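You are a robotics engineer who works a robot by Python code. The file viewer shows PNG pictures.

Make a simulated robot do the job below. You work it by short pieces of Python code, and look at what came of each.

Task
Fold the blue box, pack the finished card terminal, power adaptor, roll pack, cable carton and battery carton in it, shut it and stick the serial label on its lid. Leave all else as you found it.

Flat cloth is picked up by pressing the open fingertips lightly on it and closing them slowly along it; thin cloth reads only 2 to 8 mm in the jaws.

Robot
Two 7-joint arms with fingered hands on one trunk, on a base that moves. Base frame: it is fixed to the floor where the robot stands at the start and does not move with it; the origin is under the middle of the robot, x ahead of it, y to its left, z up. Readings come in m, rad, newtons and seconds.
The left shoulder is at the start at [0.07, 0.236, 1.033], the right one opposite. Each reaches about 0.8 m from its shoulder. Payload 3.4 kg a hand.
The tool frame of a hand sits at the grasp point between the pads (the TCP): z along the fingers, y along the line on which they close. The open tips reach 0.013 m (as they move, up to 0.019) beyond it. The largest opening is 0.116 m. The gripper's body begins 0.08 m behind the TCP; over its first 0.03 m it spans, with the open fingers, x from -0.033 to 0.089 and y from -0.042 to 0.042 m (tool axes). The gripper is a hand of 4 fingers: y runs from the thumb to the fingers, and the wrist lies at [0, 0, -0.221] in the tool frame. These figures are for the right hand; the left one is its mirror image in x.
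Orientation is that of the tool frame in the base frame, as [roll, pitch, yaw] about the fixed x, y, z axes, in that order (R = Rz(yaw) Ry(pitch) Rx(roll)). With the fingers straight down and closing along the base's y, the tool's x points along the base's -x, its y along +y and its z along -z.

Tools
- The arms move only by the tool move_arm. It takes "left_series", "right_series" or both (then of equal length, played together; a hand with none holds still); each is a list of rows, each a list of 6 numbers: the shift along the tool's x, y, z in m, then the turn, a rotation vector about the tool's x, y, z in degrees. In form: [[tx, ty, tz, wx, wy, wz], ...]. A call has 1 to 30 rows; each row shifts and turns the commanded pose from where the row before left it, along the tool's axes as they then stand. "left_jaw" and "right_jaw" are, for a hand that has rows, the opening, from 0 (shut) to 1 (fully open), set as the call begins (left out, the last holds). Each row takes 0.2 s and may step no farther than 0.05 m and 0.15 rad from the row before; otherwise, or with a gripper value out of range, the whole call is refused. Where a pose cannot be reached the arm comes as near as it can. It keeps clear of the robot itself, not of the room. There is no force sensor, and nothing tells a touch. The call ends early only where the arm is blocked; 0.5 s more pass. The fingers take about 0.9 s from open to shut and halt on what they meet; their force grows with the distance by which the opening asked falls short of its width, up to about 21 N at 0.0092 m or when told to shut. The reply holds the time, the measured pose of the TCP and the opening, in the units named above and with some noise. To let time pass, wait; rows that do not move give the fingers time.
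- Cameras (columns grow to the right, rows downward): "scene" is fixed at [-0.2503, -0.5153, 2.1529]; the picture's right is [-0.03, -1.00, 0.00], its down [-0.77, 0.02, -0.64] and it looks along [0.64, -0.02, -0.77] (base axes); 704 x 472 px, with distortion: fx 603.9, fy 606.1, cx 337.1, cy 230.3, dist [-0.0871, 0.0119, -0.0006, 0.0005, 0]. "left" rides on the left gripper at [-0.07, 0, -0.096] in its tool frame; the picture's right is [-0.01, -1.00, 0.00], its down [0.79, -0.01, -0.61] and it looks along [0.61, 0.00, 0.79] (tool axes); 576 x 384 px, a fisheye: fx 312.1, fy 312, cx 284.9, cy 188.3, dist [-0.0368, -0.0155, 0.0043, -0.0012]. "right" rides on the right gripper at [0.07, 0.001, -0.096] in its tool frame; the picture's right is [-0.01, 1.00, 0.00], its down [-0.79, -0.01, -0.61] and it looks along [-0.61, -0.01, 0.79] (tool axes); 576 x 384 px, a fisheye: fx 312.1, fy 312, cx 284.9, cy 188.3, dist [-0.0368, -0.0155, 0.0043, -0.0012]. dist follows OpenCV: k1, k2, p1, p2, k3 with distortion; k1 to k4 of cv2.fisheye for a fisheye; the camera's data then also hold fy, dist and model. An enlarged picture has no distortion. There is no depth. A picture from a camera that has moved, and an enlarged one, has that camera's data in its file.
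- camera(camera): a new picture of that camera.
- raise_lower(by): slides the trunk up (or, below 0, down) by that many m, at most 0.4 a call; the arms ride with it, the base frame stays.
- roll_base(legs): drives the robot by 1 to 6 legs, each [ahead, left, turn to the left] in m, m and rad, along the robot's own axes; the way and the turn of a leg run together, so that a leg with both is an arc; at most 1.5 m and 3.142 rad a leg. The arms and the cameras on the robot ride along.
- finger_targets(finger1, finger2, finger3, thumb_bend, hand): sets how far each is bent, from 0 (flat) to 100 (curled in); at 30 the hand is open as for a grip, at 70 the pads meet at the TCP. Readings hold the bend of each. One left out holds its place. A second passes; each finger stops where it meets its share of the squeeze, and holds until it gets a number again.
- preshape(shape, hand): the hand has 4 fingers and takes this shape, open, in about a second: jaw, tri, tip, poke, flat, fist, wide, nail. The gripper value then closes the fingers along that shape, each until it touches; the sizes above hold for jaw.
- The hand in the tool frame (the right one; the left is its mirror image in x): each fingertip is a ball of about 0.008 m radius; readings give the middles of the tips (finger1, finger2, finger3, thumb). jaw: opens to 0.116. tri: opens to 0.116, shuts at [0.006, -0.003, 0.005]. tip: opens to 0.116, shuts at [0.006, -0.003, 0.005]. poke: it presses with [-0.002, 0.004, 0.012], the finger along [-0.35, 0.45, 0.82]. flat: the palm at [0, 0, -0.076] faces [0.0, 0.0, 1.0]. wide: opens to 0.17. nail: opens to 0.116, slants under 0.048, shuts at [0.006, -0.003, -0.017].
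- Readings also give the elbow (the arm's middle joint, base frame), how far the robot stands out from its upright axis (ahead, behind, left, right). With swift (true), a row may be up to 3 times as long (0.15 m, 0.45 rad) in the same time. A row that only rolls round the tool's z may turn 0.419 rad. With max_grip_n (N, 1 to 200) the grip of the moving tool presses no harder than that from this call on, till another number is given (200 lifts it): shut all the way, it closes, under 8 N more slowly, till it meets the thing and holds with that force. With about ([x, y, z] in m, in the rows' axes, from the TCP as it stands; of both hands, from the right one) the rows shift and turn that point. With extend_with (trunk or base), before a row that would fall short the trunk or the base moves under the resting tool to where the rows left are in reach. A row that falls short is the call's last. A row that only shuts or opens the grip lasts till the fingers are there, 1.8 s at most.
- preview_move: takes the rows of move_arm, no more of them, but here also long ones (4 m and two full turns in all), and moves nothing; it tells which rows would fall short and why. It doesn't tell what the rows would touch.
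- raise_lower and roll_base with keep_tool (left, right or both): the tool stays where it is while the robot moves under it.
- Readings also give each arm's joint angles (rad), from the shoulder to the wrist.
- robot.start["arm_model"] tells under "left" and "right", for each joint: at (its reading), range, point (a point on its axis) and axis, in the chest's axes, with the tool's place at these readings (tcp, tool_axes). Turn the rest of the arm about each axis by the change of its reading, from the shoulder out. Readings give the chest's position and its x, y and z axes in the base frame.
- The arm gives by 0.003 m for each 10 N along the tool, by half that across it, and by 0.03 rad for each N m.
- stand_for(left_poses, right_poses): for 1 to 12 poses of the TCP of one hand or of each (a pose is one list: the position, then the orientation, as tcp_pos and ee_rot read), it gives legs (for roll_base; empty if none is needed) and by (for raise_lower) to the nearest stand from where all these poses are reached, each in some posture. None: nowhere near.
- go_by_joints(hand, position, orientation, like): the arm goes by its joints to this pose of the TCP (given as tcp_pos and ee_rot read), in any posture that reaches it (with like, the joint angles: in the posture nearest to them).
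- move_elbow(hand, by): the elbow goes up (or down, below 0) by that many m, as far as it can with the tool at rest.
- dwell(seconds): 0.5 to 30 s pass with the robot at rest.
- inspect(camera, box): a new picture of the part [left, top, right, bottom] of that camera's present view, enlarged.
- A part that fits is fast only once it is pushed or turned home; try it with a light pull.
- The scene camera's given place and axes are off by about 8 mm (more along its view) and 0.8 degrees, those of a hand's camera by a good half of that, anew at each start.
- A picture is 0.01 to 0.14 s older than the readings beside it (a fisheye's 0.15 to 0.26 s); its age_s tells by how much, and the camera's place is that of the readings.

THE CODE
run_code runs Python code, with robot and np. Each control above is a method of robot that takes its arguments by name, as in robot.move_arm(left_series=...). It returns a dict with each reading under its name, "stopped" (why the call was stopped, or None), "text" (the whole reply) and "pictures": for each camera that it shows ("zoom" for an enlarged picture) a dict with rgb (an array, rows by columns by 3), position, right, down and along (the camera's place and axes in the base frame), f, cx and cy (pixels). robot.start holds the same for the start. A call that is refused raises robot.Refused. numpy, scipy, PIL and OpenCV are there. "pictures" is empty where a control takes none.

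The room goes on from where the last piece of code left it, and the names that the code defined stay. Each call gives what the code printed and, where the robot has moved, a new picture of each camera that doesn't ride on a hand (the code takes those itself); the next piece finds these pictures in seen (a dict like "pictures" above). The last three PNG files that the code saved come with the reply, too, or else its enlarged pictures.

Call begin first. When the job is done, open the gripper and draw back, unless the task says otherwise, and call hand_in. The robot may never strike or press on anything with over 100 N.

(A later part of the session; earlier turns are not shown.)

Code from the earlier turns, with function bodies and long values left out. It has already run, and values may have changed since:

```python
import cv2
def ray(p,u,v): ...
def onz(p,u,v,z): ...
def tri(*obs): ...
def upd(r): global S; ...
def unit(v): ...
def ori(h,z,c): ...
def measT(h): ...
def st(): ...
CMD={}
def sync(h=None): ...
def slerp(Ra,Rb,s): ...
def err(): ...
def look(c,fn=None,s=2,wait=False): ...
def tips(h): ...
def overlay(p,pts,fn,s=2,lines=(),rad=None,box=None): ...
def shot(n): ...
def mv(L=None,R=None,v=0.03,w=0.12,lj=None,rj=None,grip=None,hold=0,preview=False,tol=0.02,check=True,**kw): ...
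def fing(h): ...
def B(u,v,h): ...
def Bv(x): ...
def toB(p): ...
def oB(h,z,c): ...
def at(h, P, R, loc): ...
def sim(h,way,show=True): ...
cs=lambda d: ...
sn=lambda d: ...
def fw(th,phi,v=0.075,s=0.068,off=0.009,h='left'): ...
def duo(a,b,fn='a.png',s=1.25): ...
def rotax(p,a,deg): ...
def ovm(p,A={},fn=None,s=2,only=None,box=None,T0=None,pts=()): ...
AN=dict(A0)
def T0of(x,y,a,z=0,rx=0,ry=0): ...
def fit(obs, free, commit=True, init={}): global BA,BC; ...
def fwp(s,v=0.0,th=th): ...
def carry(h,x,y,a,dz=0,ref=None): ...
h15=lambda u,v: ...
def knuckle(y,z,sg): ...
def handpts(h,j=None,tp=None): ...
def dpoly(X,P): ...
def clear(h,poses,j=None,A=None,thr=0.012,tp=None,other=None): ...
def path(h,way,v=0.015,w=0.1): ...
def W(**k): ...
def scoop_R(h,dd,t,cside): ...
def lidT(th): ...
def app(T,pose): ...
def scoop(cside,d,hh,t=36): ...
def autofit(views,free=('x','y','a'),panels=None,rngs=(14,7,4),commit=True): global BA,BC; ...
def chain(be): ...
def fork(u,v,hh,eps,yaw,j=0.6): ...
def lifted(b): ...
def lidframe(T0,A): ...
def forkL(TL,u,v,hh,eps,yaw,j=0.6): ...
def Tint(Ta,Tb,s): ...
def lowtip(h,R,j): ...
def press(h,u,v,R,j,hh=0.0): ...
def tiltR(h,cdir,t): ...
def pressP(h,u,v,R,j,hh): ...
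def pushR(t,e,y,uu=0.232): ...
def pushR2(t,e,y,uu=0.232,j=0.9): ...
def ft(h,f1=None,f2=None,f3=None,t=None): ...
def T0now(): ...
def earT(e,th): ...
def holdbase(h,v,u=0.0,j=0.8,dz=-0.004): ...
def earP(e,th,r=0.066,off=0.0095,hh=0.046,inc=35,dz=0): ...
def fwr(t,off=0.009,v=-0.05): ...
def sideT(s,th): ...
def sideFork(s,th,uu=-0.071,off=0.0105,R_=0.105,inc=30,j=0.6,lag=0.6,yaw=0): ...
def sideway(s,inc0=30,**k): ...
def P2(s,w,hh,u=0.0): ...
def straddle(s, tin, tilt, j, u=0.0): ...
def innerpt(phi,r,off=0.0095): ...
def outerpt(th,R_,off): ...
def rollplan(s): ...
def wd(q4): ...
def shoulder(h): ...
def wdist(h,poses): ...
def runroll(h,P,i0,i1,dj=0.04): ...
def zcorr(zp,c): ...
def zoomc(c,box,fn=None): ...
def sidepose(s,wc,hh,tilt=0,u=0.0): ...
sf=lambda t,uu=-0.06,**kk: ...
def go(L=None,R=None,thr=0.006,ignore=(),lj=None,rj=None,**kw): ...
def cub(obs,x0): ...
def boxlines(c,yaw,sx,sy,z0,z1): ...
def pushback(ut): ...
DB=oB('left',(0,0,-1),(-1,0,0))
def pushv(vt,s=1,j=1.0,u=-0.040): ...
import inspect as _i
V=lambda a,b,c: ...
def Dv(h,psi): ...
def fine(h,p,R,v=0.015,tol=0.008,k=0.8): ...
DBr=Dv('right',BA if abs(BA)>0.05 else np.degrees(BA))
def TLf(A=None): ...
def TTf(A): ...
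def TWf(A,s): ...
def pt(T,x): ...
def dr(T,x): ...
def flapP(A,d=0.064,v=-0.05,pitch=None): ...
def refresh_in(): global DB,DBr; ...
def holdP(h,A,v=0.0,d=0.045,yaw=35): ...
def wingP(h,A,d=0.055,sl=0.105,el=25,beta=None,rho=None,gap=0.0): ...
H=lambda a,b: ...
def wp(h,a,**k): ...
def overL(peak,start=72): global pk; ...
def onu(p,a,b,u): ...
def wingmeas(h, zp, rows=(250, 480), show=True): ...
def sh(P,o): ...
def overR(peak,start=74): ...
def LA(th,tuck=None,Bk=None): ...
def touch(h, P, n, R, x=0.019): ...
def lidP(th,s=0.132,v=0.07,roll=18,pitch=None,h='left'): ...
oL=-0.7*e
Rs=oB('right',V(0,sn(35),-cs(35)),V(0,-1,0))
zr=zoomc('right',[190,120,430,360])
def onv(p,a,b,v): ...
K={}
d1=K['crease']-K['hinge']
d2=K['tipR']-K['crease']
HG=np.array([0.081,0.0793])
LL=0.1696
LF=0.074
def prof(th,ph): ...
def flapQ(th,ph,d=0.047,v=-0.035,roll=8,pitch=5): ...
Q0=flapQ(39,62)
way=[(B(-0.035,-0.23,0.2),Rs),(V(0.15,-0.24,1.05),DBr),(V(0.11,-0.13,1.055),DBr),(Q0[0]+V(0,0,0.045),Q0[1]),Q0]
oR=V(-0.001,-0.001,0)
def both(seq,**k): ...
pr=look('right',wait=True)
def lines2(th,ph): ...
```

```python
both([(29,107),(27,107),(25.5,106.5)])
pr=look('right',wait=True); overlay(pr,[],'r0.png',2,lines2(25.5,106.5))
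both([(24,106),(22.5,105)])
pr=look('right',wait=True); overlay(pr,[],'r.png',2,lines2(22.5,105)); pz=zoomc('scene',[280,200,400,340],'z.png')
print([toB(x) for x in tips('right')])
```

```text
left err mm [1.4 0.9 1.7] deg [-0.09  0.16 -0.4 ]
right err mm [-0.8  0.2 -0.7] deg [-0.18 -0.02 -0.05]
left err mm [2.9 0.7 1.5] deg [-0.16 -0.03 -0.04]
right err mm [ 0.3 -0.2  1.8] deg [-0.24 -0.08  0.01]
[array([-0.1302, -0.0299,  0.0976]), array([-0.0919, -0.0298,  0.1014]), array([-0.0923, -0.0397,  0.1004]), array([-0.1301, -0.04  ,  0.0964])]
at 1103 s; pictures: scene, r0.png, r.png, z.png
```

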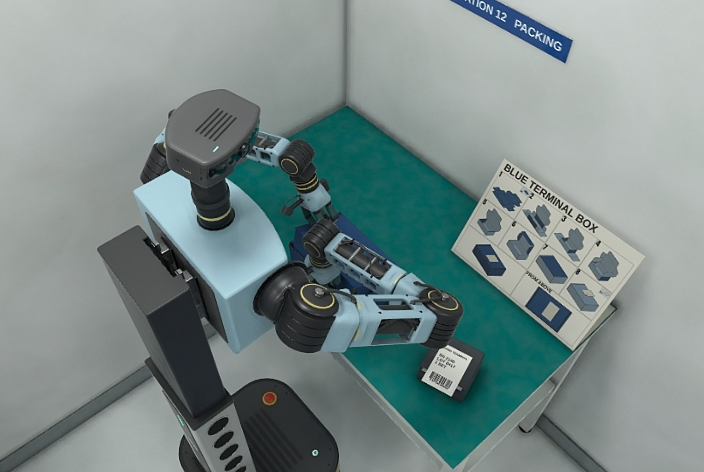

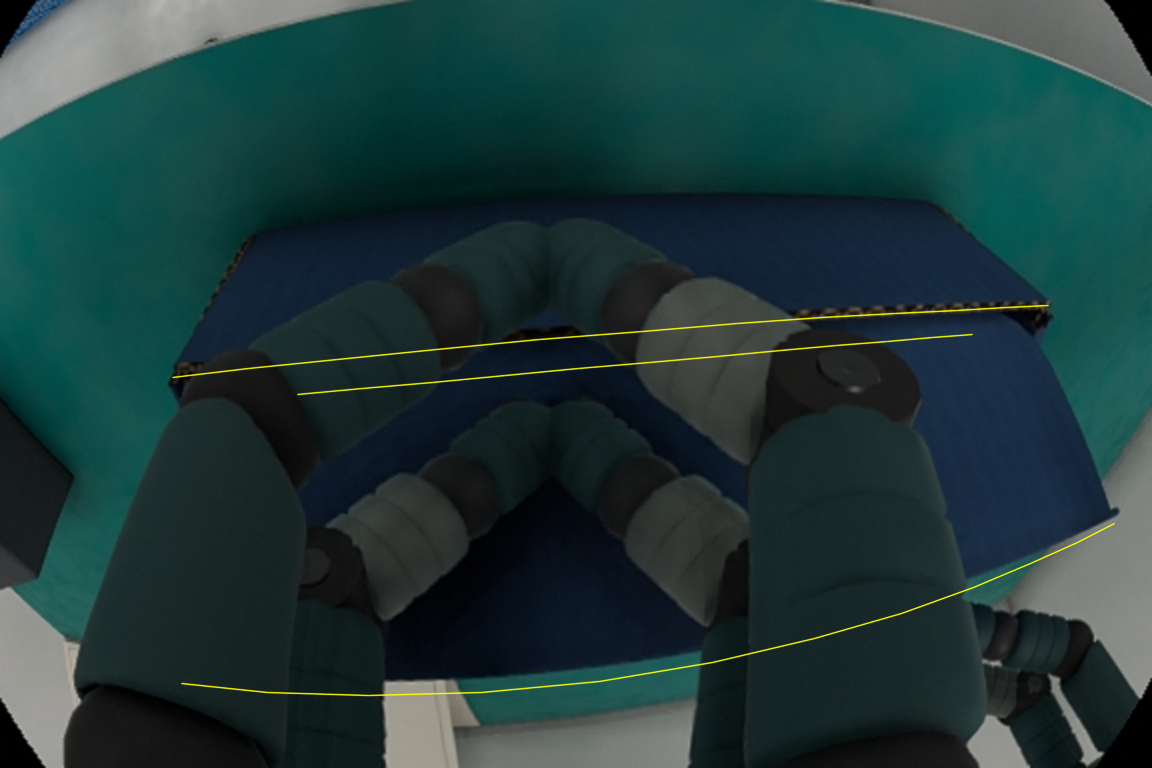

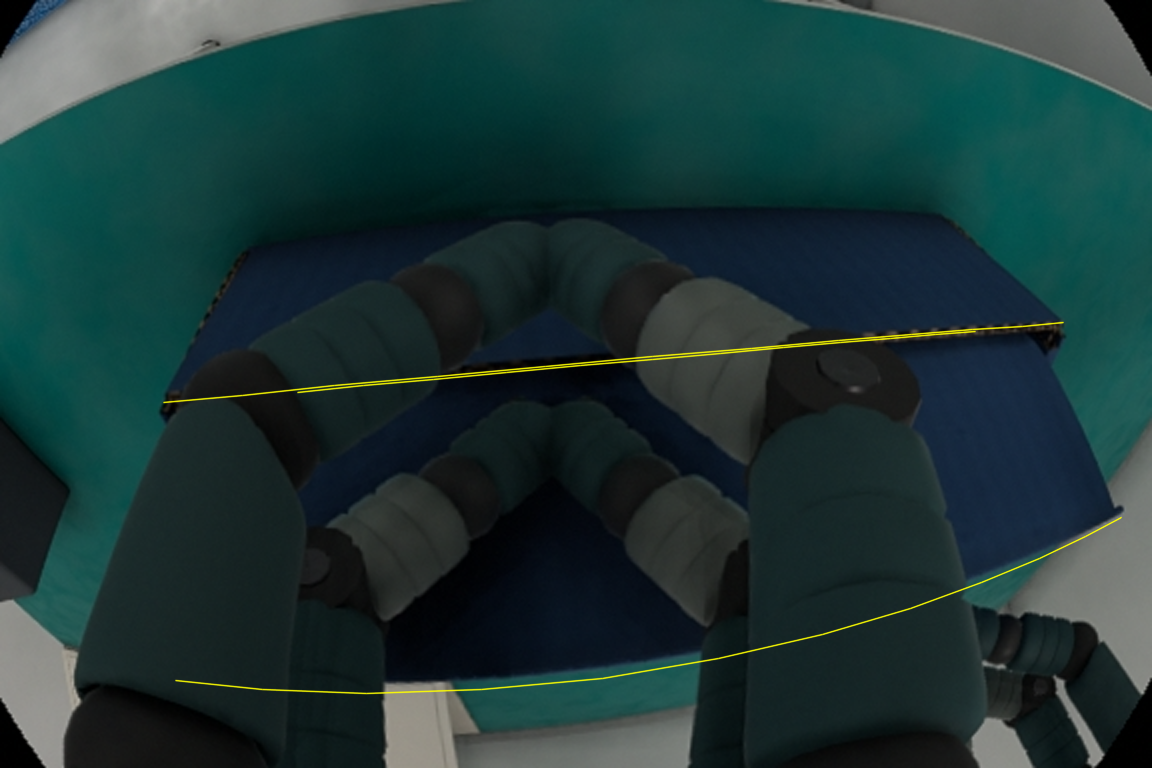

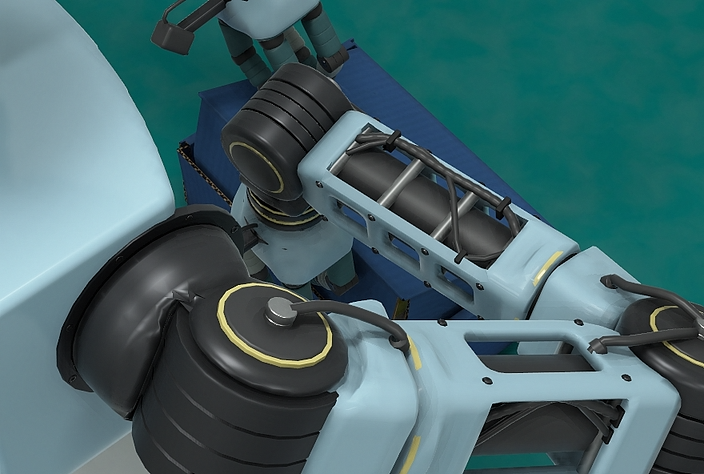

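```python
both([(21,104.5)])
c0,R0=CMD['right']
mv(R=[(c0+V(-0.012,0,0.002),R0)],v=0.003,tol=0.008)
pr=look('right','r0.png',2,wait=True)
way=[(c0+V(-0.015,-0.01,0.05),R0),(V(0.09,-0.13,1.02),DBr),(V(0.15,-0.24,1.03),DBr),(B(-0.035,-0.22,0.18),Rs),(B(-0.035,-0.195,0.125),Rs)]
AN.update(Bk=90,lid=180-21-90,tuck=100)
print(wdist('right',path('right',way))); clear('right',path('right',way),j=0,thr=0.03,other=(*CMD['left'],0.0))
go(R=way,v=0.025,tol=0.012); mv(rj=1.0,hold=3)
pr=look('right','r.png',2,wait=True); pz=zoomc('scene',[280,200,420,340],'z.png')
```

```text
left err mm [ 3.7 -0.8  1.7] deg [ 0.09  0.39 -0.06]
right err mm [0.3 0.2 0.2] deg [-0.24 -0.08  0.01]
(np.float64(0.265), np.float64(0.324))
right near: {'F': (0.0221, 'tip2', 0), 'lid': (0.0246, 'tip2', 6), 'tuck': (0.0216, 'tip2', 0)}
at 1114 s; pictures: scene, r0.png, r.png, z.png
```

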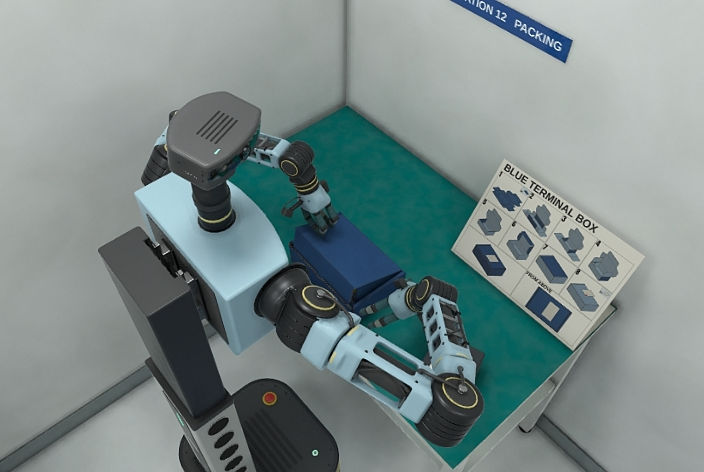

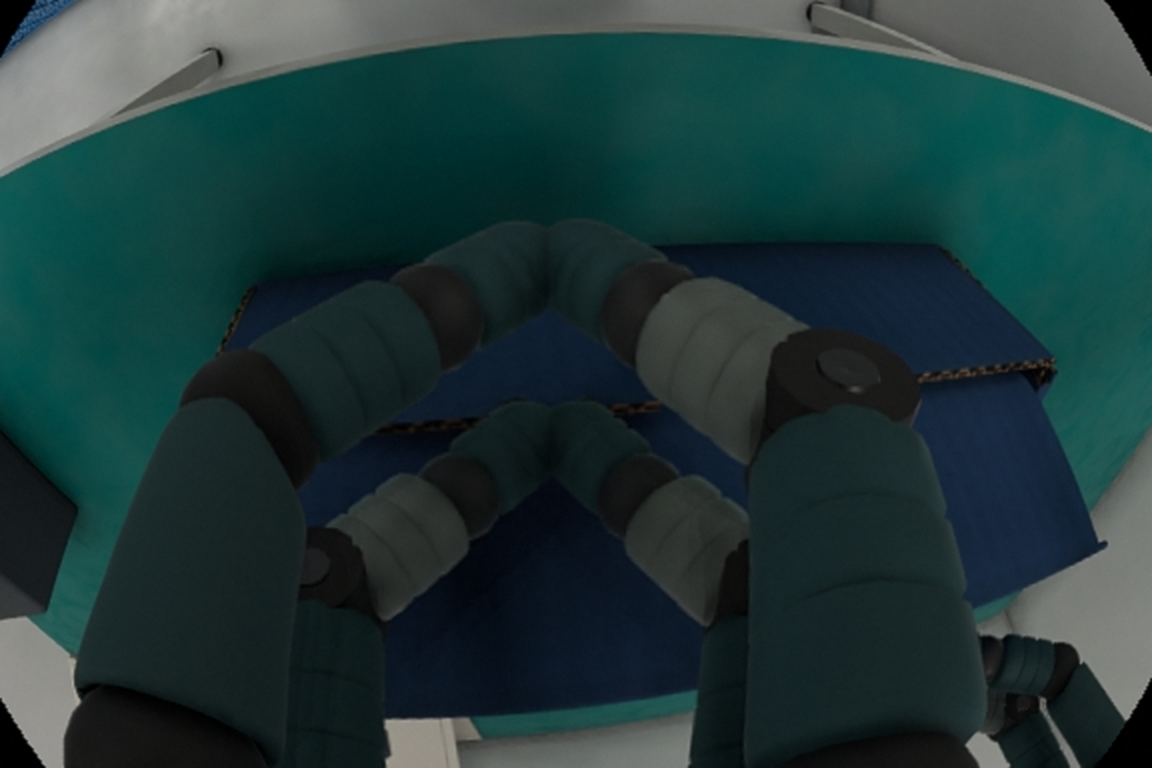

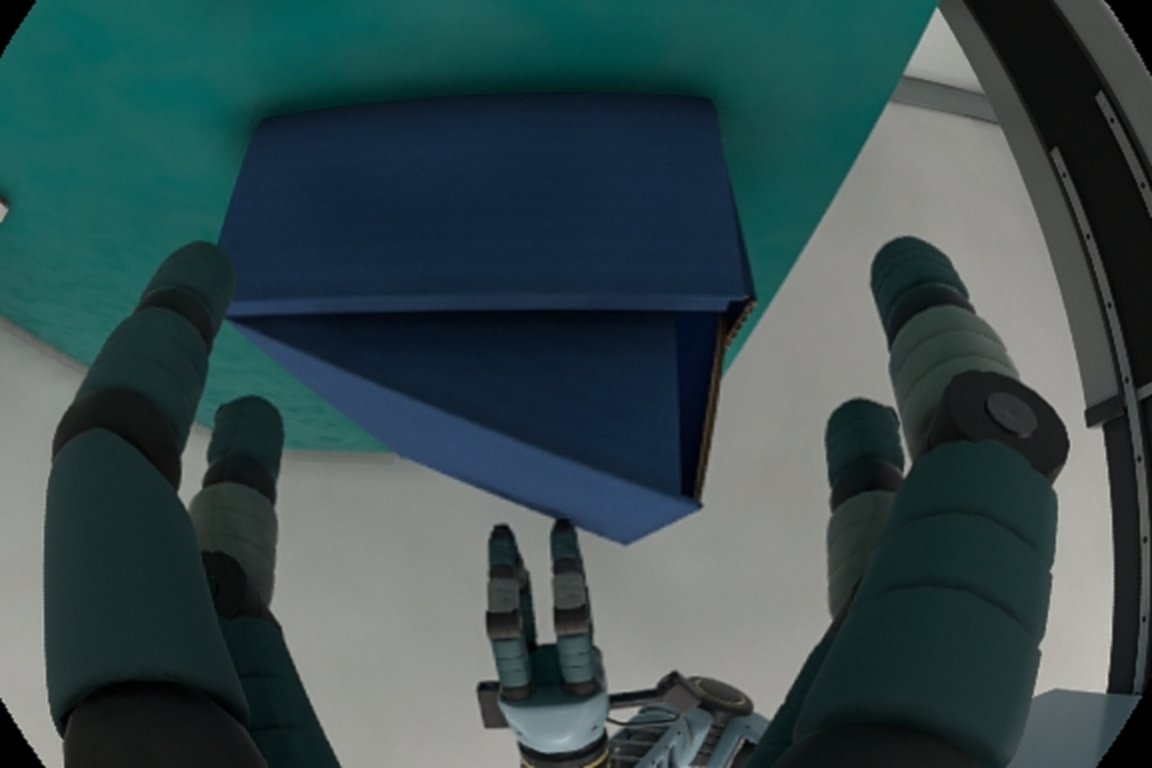

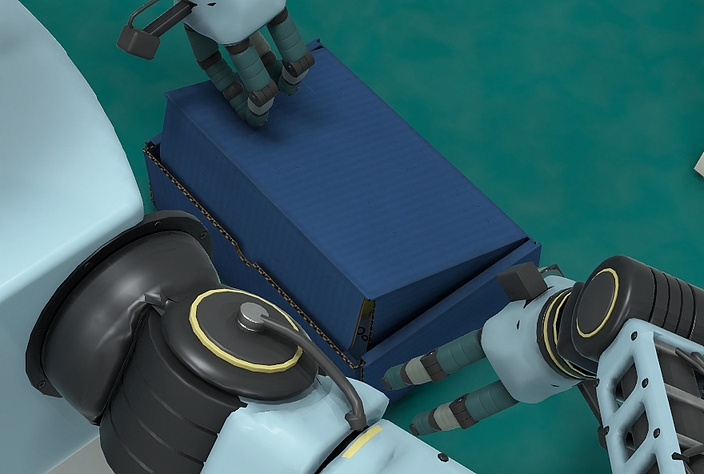

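```python
for t in (15,11,8,6,4,2,1):
    mv(L=[sh(lidP(t),oL)],v=0.004,w=0.08,tol=0.008)
    e=(measT('left')[0]-CMD['left'][0])*1000; print(t,e.round(1),toB(tips('left')[3]))
    if e[2]>4.5: break
pr=look('right','r.png',2,wait=True); pz=zoomc('scene',[280,200,420,340],'z.png')
```

```text
15 [2.7 0.  2.4] [-0.0367  0.074   0.1279]
11 [ 3.4 -1.   1.7] [-0.0383  0.0735  0.1188]
8 [ 2.9 -1.   2.9] [-0.0405  0.0735  0.1134]
6 [ 2.8 -1.9  2.6] [-0.0416  0.0725  0.1085]
4 [ 2.  -0.8  1.6] [-0.0443  0.0727  0.1038]
2 [1.4 0.2 0.8] [-0.0449  0.0743  0.0977]
1 [1.6 0.7 2.3] [-0.0446  0.0751  0.0968]
at 1121 s; pictures: scene, r.png, z.png
```

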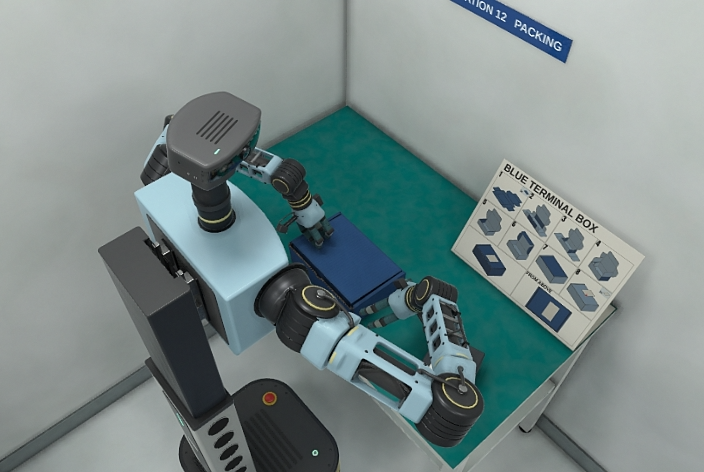

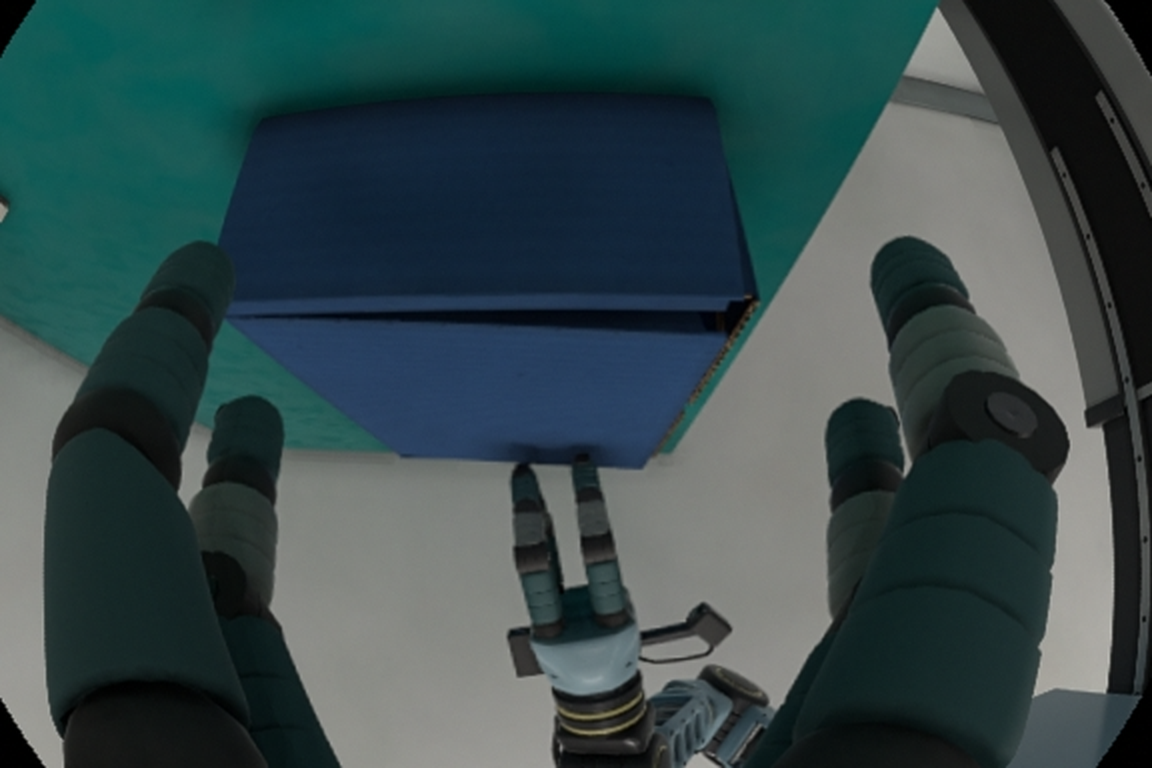

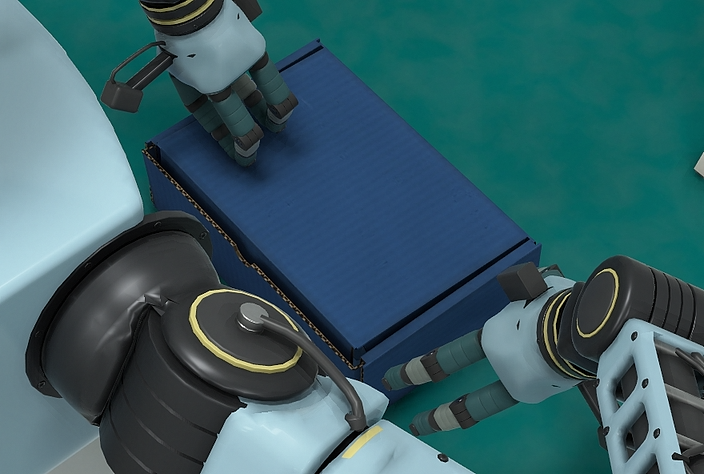

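```python
for t in (0,-1,-2,-2.8,-3.5,-4.2,-5):
    mv(L=[sh(lidP(t),oL)],v=0.003,w=0.08,tol=0.009)
    e=(measT('left')[0]-CMD['left'][0])*1000; print(t,e.round(1),toB(tips('left')[3]))
    if e[2]>4.3: break
pr=look('right','r.png',2,wait=True); pz=zoomc('scene',[280,200,420,340],'z.png')
```

```text
0 [1.7 0.1 1.1] [-0.0449  0.0745  0.0934]
-1 [ 1.  -0.7  1.8] [-0.046   0.0744  0.0923]
-2 [2.2 0.1 0.4] [-0.0449  0.0752  0.0886]
-2.8 [ 1.1 -1.3  0.5] [-0.046   0.0738  0.0868]
-3.5 [0.6 0.2 1.4] [-0.0473  0.0741  0.0855]
-4.2 [-0.5  0.6  2.1] [-0.0484  0.0745  0.0847]
-5 [0.9 0.1 4.7] [-0.0474  0.0734  0.0866]
at 1126 s; pictures: scene, r.png, z.png
```

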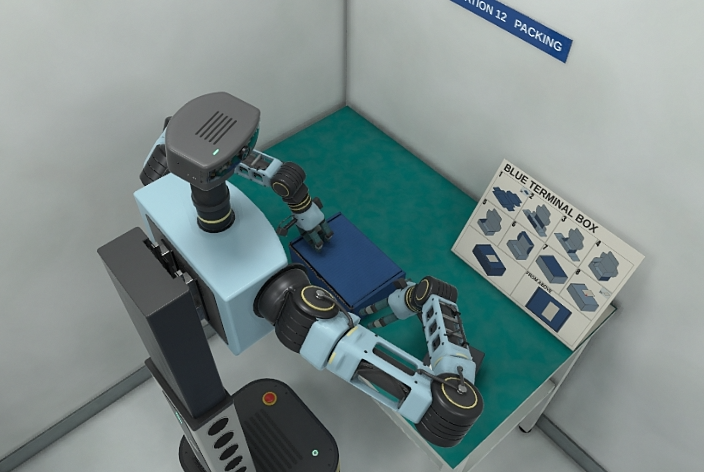

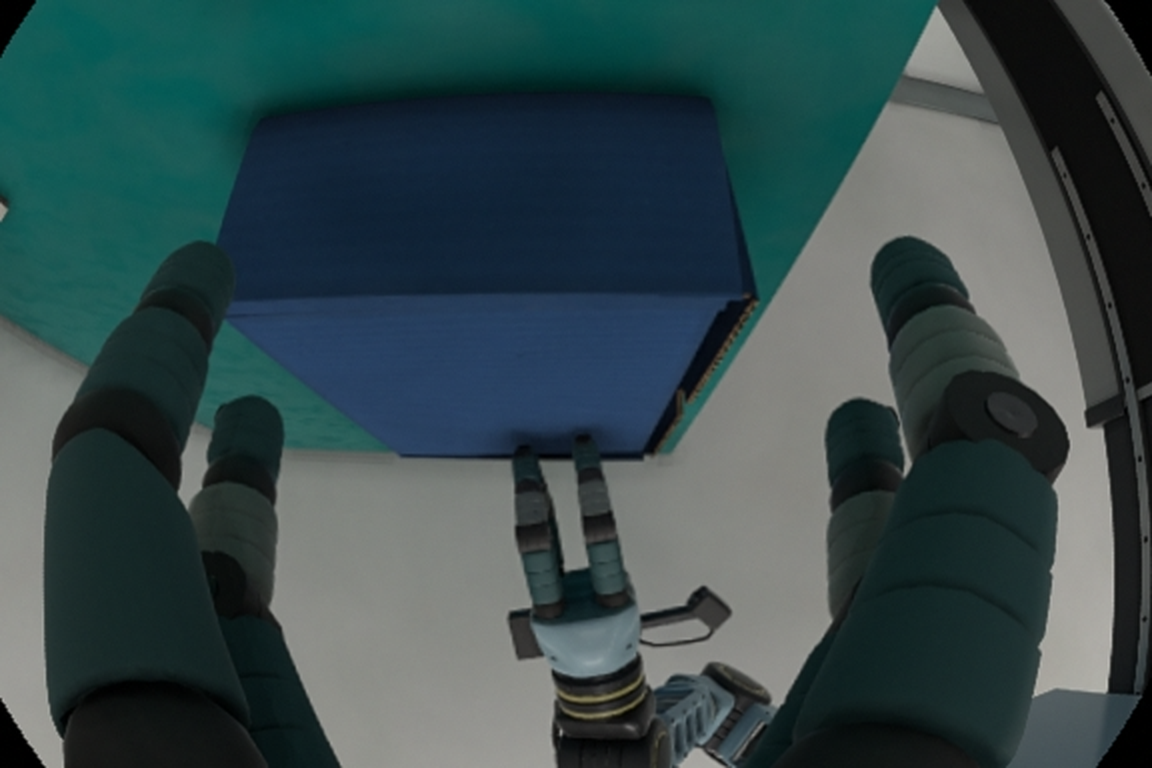

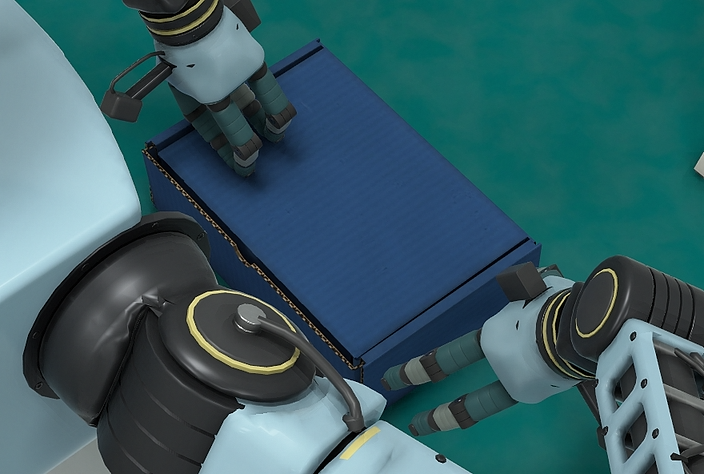

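```python
c0,R0=CMD['left']
mv(L=[(c0+V(0,0,0.02),R0)],v=0.002,tol=0.009)
pr1=look('right',wait=True)
mv(L=[(c0+V(0,0.02,0.07),R0)],v=0.015)
upd(robot.dwell(seconds=5))
pr=look('right','r.png',2); pz=zoomc('scene',[280,200,420,340],'z.png')
zr=zoomc('right',[290,110,400,220],'r0.png')
```

```text
at 1135 s; pictures: scene, r.png, z.png, r0.png
```

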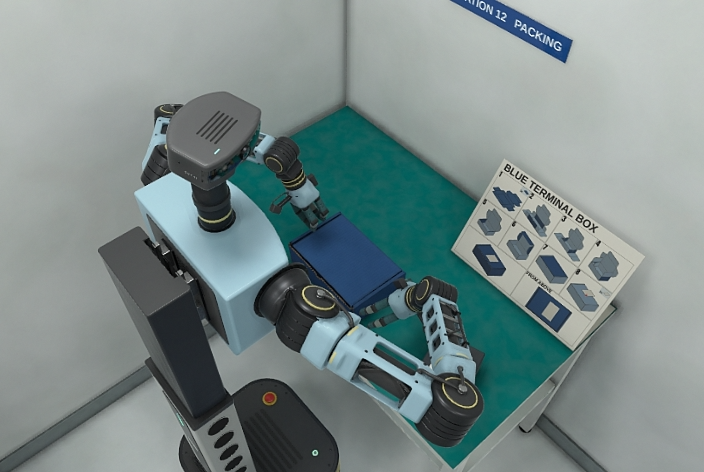

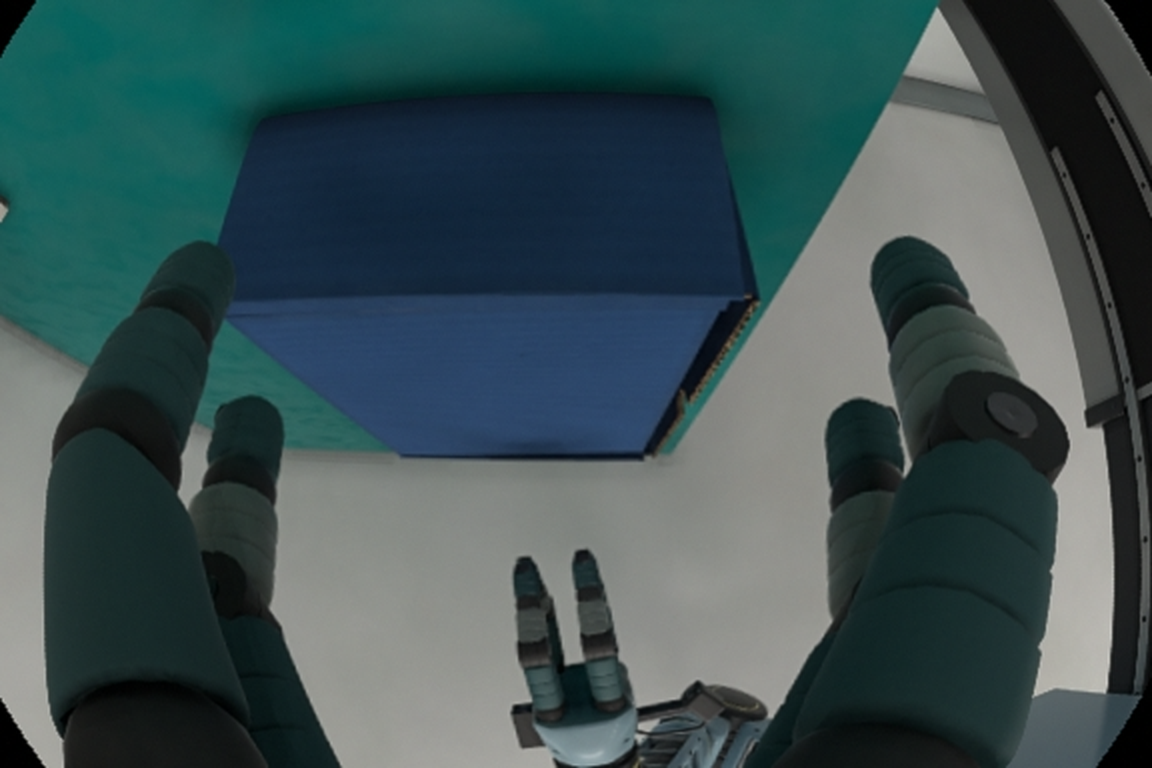

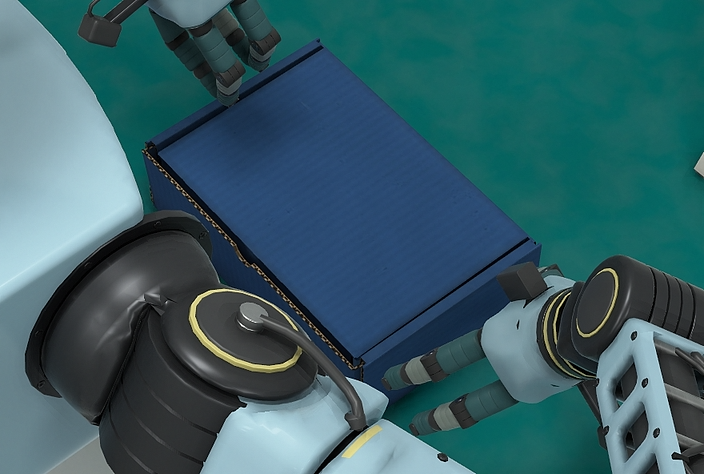

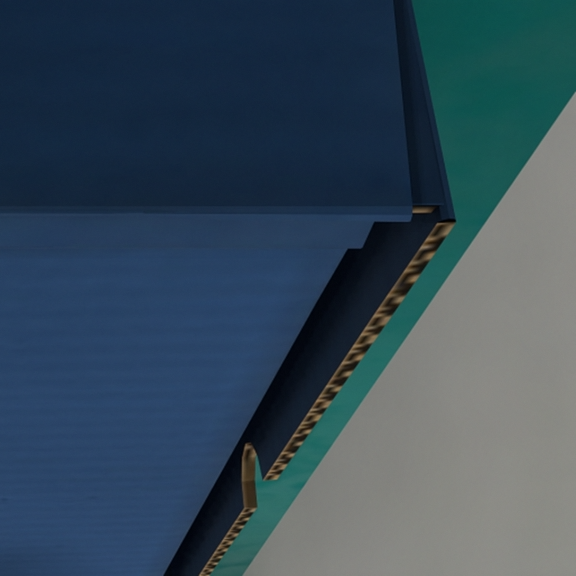

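```python
AN.update(Bk=90,lid=91.5,tuck=90,F=85.5)
go(L=[(V(0.17,0.25,1.02),DB)],v=0.03)
way=[(B(-0.035,-0.21,0.17),Rs),(V(0.14,-0.27,1.02),DBr),(V(0.15,-0.40,1.0),Dv('right',17))]
print(wdist('right',path('right',way))); sim('right',way)
go(R=way,v=0.03)
pr=look('right','r.png',2,wait=True)
zoomc('scene',[545,255,625,325],'z.png')
zoomc('scene',[490,280,580,345],'z2.png')
```

```text
(np.float64(0.264), np.float64(0.321))
right q [ 1.17  1.54 -1.34  2.17  1.46 -1.44 -1.23] err 0.0 elb [-0.11 -0.56  1.27] wrist [ 0.15 -0.4   1.22] maxY -0.27
at 1142 s; pictures: scene, r.png, z.png, z2.png
```

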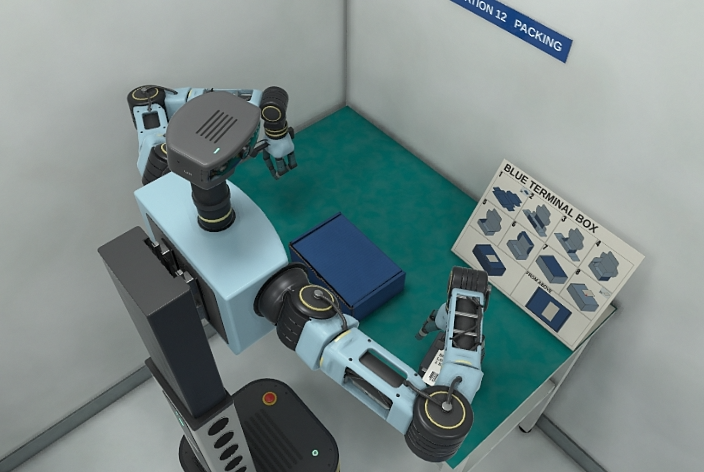

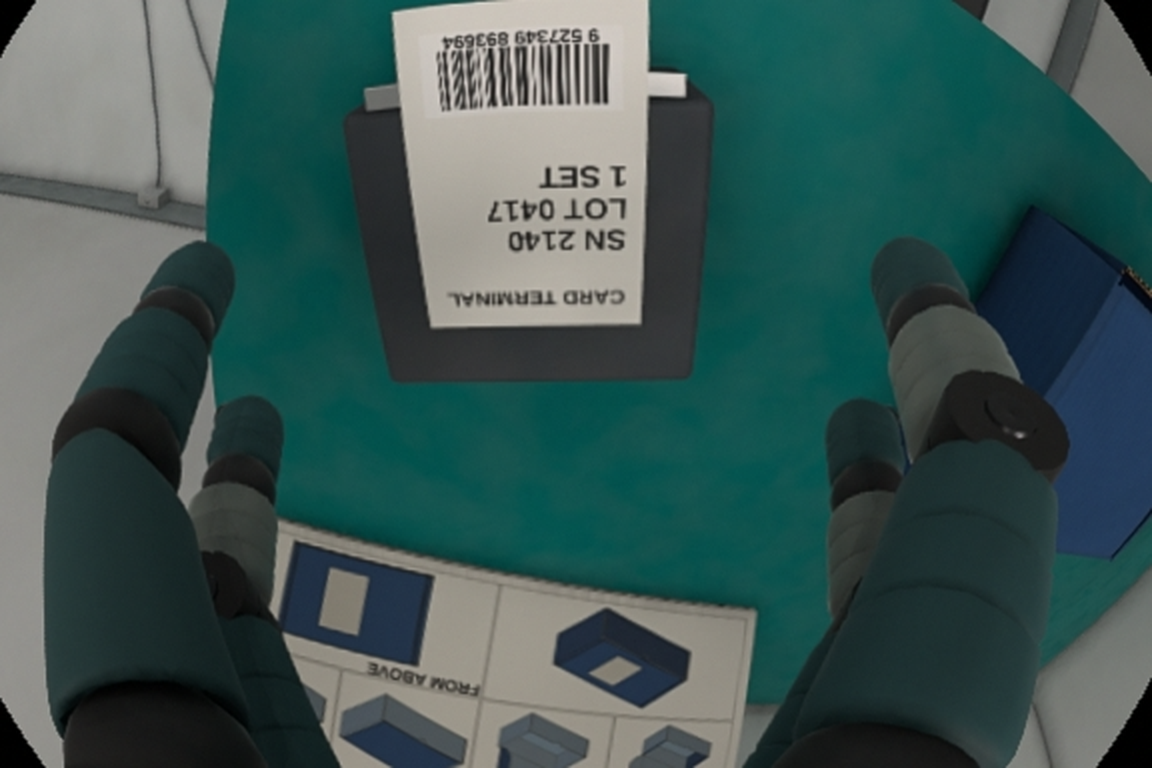

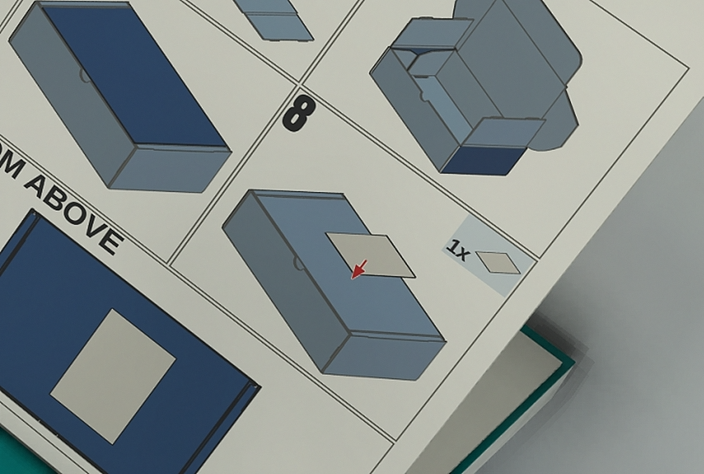

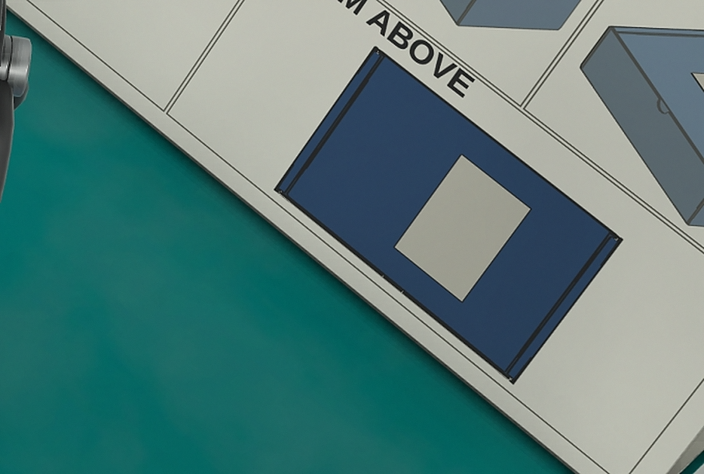

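```python
src=np.float32([(375,46),(622,239),(513,383),(275,189)]); dst=np.float32([(0.089,0.1345),(0.089,-0.1345),(-0.089,-0.1345),(-0.089,0.1345)])
Hm=cv2.getPerspectiveTransform(src,dst)
lab=cv2.perspectiveTransform(np.float32([[(462,154),(531,208),(463,302),(394,247)]]),Hm)[0]; print(lab.round(4),lab.mean(0))
print(cv2.perspectiveTransform(np.float32([[(383,275),(402,291)]]),Hm)[0])
pr_a=pr
go(R=[(V(0.11,-0.415,0.97),Dv('right',17))],v=0.02)
pr_b=look('right','r.png',2,wait=True)
```

```text
[[ 0.0578  0.0172]
 [ 0.0581 -0.0579]
 [-0.0574 -0.0589]
 [-0.058   0.0177]] [ 0.0001 -0.0205]
[[-0.0874  0.0111]
 [-0.0878 -0.0106]]
at 1144 s; pictures: scene, r.png
```

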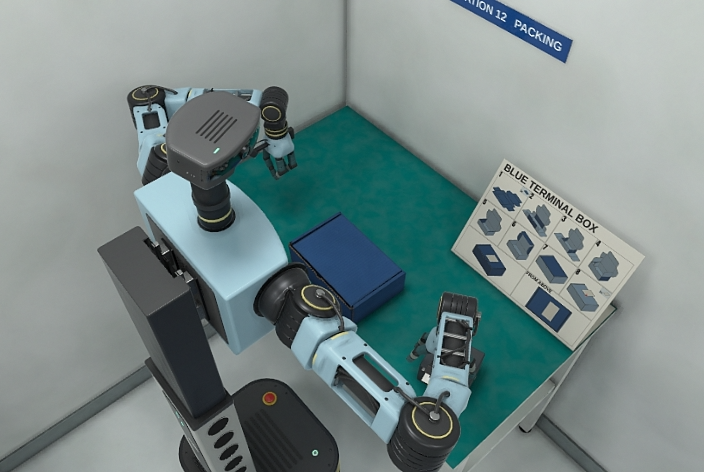

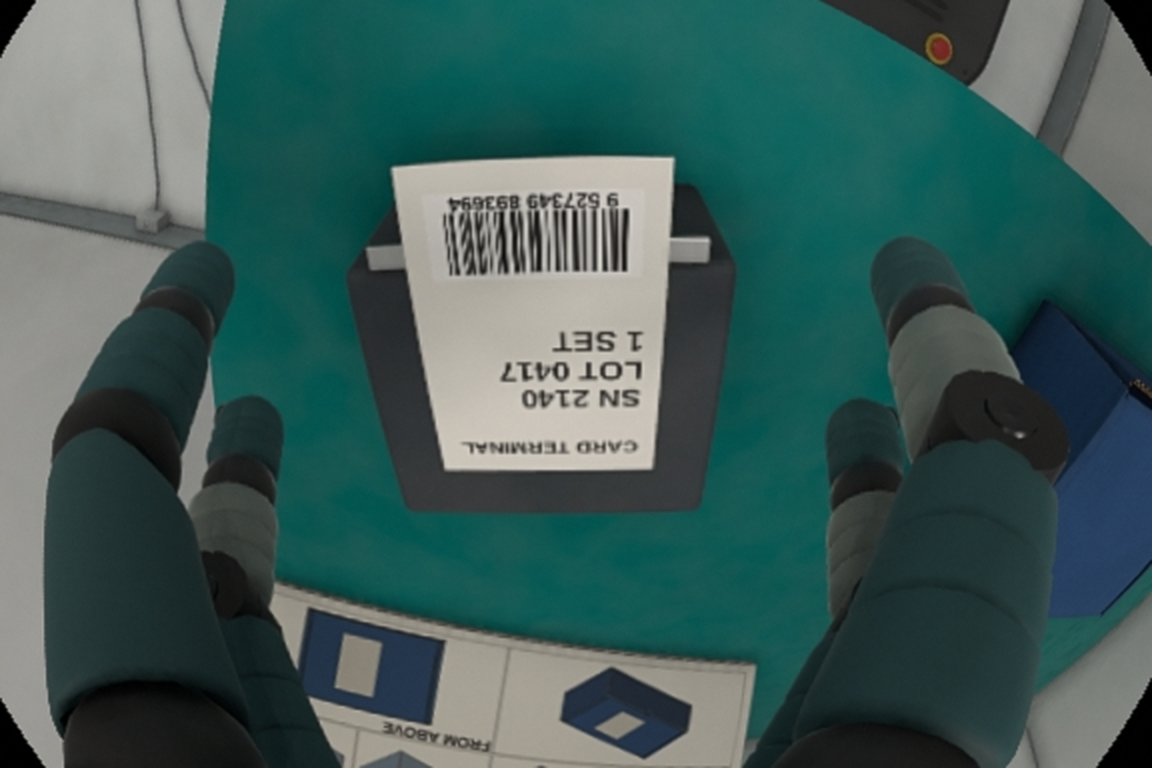

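```python
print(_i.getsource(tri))
for nm,a,b in (('NR',(392,12),(391,167)),('FR',(431,327),(445,470)),('FL',(641,324),(654,469)),('barL',(686,74),(710,237)),('barR',(365,89),(367,247))):
    try: print(nm,tri([(pr_a,H(*a)),(pr_b,H(*b))]))
    except Exception as e:
        print(nm,tri(pr_a,H(*a),pr_b,H(*b)))
for z in (0.89,0.895):
    print(z,[onz(pr_b,*H(*q),z).round(4) for q in ((391,167),(675,157),(445,470),(654,469),(367,247),(710,237),(348,275),(737,265))])
```

```text
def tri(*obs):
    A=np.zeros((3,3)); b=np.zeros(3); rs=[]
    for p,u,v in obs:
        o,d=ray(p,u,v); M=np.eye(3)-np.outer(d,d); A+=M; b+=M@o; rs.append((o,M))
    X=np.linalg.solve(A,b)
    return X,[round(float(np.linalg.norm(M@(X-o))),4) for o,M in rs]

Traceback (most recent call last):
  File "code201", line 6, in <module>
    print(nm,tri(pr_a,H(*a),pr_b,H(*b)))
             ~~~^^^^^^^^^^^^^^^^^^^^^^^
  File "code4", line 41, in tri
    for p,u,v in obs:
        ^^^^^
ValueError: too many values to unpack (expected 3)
at 1144 s; pictures: none, as the robot has not moved
```

```python
for nm,a,b in (('NR',(392,12),(391,167)),('FR',(431,327),(445,470)),('FL',(641,324),(654,469)),('barL',(686,74),(710,237)),('barR',(365,89),(367,247))):
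    print(nm,tri((pr_a,*H(*a)),(pr_b,*H(*b))))
for z in (0.89,0.895):
    print(z,[onz(pr_b,*H(*q),z).round(4) for q in ((391,167),(675,157),(445,470),(654,469),(367,247),(710,237),(348,275),(737,265))])
LN=V(0.094,-0.428,0.892); la=unit(V(cs(17.5),sn(17.5),0)); lb=V(-la[1],la[0],0)
for cs_ in (1,-1):
    RL=ori('right',la,lb*cs_)
    way=[(V(0.06,-0.44,0.98),slerp(CMD['right'][1],RL,0.4)),(LN-la*0.07+V(0,0,0.02),RL),(LN-la*0.05,RL),(LN+la*0.008,RL)]
    print(cs_,wdist('right',path('right',way))); sim('right',way); clear('right',path('right',way),j=0.25,thr=0.02); mv(R=way,preview=True)
```

```text
NR (array([ 0.1063, -0.4627,  0.8942]), [0.0007, 0.0007])
FR (array([ 0.2164, -0.428 ,  0.8948]), [0.0006, 0.0006])
FL (array([ 0.1934, -0.3538,  0.8948]), [0.0006, 0.0006])
barL (array([ 0.1028, -0.37  ,  0.893 ]), [0.0005, 0.0005])
barR (array([ 0.1337, -0.4665,  0.8925]), [0.0007, 0.0007])
0.89 [array([ 0.1077, -0.4629,  0.89  ]), array([ 0.0838, -0.387 ,  0.89  ]), array([ 0.2212, -0.4274,  0.89  ]), array([ 0.1975, -0.351 ,  0.89  ]), array([ 0.1348, -0.4664,  0.89  ]), array([ 0.1037, -0.3685,  0.89  ]), array([ 0.146 , -0.4715,  0.89  ]), array([ 0.1097, -0.3569,  0.89  ])]
0.895 [array([ 0.1058, -0.4618,  0.895 ]), array([ 0.0827, -0.3882,  0.895 ]), array([ 0.2159, -0.4274,  0.895 ]), array([ 0.1929, -0.3533,  0.895 ]), array([ 0.1321, -0.4652,  0.895 ]), array([ 0.1019, -0.3703,  0.895 ]), array([ 0.143 , -0.4701,  0.895 ]), array([ 0.1077, -0.359 ,  0.895 ])]
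1 (np.float64(0.291), np.float64(0.444))
right q [ 2.23  2.56 -2.56  1.75  2.85 -0.84 -2.48] err 0.1732 elb [-0.3  -0.45  1.12] wrist [-0.06 -0.58  0.99] maxY -0.437
right near: {'table': (0.0117, 'knu2', 27), 'disp': (-0.0385, 'tip2', 27)}
right hand would fall short: row 15, 16, 17, 18, 19, 20, 21 (row 15: joint 2, 3, 5 at its end (1 is at the shoulder); short by 0.004 m and 0.052 rad; another posture of the arm reaches the last pose; with extend_with the robot looks for a place from which the rows are in reach)
right fingertips at the last pose, as now bent (base frame): [[0.349, -0.753, 0.958], [0.327, -0.783, 0.958], [0.328, -0.784, 0.826], [0.349, -0.753, 0.826]]
-1 (np.float64(0.188), np.float64(0.444))
right q [ 0.13  1.36 -1.61  1.64 -1.83 -1.41 -0.24] err 0.132 elb [-0.13 -0.55  1.19] wrist [-0.11 -0.49  0.89] maxY -0.405
right near: {'table': (0.0117, 'knu0', 27), 'disp': (-0.0385, 'tip0', 27)}
right hand would fall short: row 3, 4, 5, 6, 7, 8, 9, 10, 11, 12, 13, 14, 15, 16, 17, 18 (row 3: joint 4 at its end (1 is at the shoulder); short by 0.004 m and 0.052 rad; another posture of the arm reaches the last pose; with extend_with the robot looks for a place from which the rows are in reach)
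right fingertips at the last pose, as now bent (base frame): [[0.328, -0.784, 0.826], [0.348, -0.752, 0.826], [0.349, -0.752, 0.958], [0.328, -0.784, 0.958]]
at 1144 s; pictures: scene
```

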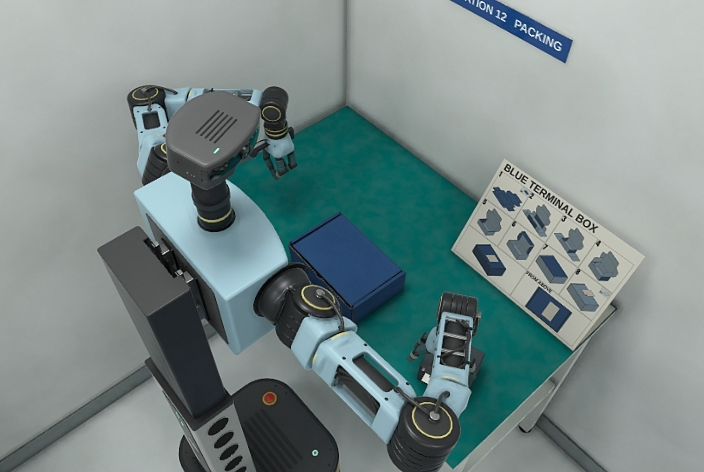

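```python
go(R=[(V(0.16,-0.40,1.10),Dv('right',17))],L=[(V(0.20,0.22,1.12),DB)],v=0.03)
r=upd(robot.roll_base(legs=[[-0.20,0,0]])); print(r['stopped'])
r=upd(robot.raise_lower(by=-0.13)); sync(); st()
LN=V(0.0945,-0.425,0.8945); la=unit(V(cs(17.4),sn(17.4),0)); lb=V(-la[1],la[0],0)
for cs_ in (1,-1):
  RL=ori('right',la,lb*cs_)
  for mid in (ori('right',la*0.7+V(0,0,-0.7),lb*cs_), slerp(CMD['right'][1],RL,0.5)):
    way=[(V(0.0,-0.44,0.96),mid),(LN-la*0.07+V(0,0,0.02),RL),(LN-la*0.05,RL),(LN+la*0.008,RL)]
    print(cs_,wdist('right',path('right',way))); sim('right',way); clear('right',path('right',way),j=0.25,thr=0.02); mv(R=way,preview=True)
```

```text
None
left p [0.0029 0.2199 0.9919] z [-0.002 -0.003 -1.   ] c [-1.     0.019  0.002] gap 0.0002 jaw q [ 1.23  1.11 -0.96  2.02  1.57 -1.91 -0.72] elb [-0.2   0.42  1.11]
right p [-0.0438 -0.4005  0.9696] z [-0.003 -0.    -1.   ] c [-0.959 -0.285  0.003] gap 0.1155 jaw q [ 1.25  1.51 -1.08  2.15  1.65 -1.73 -1.21] elb [-0.3  -0.56  1.15]
chest [-0.4136 -0.0495  1.1435] t 1149.9
1 (np.float64(0.284), np.float64(0.401))
right q [ 2.71  2.56 -2.56  1.89  2.14 -0.43 -1.54] err 0.1514 elb [-0.42 -0.45  0.94] wrist [-0.13 -0.55  0.97] maxY -0.414
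right near: {'table': (0.0142, 'knu2', 31), 'disp': (-0.036, 'tip2', 31)}
in reach
1 (np.float64(0.331), np.float64(0.401))
right q [ 2.71  2.56 -2.56  1.89  2.14 -0.43 -1.54] err 0.1514 elb [-0.42 -0.45  0.94] wrist [-0.13 -0.55  0.97] maxY -0.423
right near: {'table': (0.0142, 'knu2', 27), 'disp': (-0.036, 'tip2', 27)}
in reach
-1 (np.float64(0.26), np.float64(0.401))
right q [ 2.87  2.56 -2.56  1.93  1.69 -0.64 -2.99] err 0.3452 elb [-0.38 -0.45  0.93] wrist [-0.1  -0.54  1.01] maxY -0.395
right near: {'table': (0.0142, 'knu0', 31), 'disp': (-0.036, 'tip0', 31)}
right hand would fall short: row 15, 22, 23, 24, 25 (row 15: joint 7 at its end (1 is at the shoulder); short by 0.003 m and 0.07 rad; another posture of the arm reaches the last pose; with extend_with the robot looks for a place from which the rows are in reach)
right fingertips at the last pose, as now bent (base frame): [[0.33, -0.782, 0.828], [0.351, -0.75, 0.828], [0.352, -0.751, 0.96], [0.33, -0.782, 0.96]]
-1 (np.float64(0.227), np.float64(0.401))
right q [ 1.17  1.5  -2.    1.82 -1.66 -0.8  -0.15] err 0.0248 elb [-0.31 -0.55  1.12] wrist [-0.11 -0.49  0.89] maxY -0.39
right near: {'table': (0.0142, 'knu0', 27), 'disp': (-0.036, 'tip0', 27)}
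right hand would fall short: row 8, 9, 10, 11, 12, 13, 14, 15, 16, 17, 18 (row 8: joint 4 at its end (1 is at the shoulder); short by 0.004 m and 0.122 rad; another posture of the arm reaches the last pose; with extend_with the robot looks for a place from which the rows are in reach)
right fingertips at the last pose, as now bent (base frame): [[0.33, -0.782, 0.829], [0.351, -0.75, 0.829], [0.351, -0.751, 0.961], [0.33, -0.782, 0.961]]
at 1150 s; pictures: scene
```

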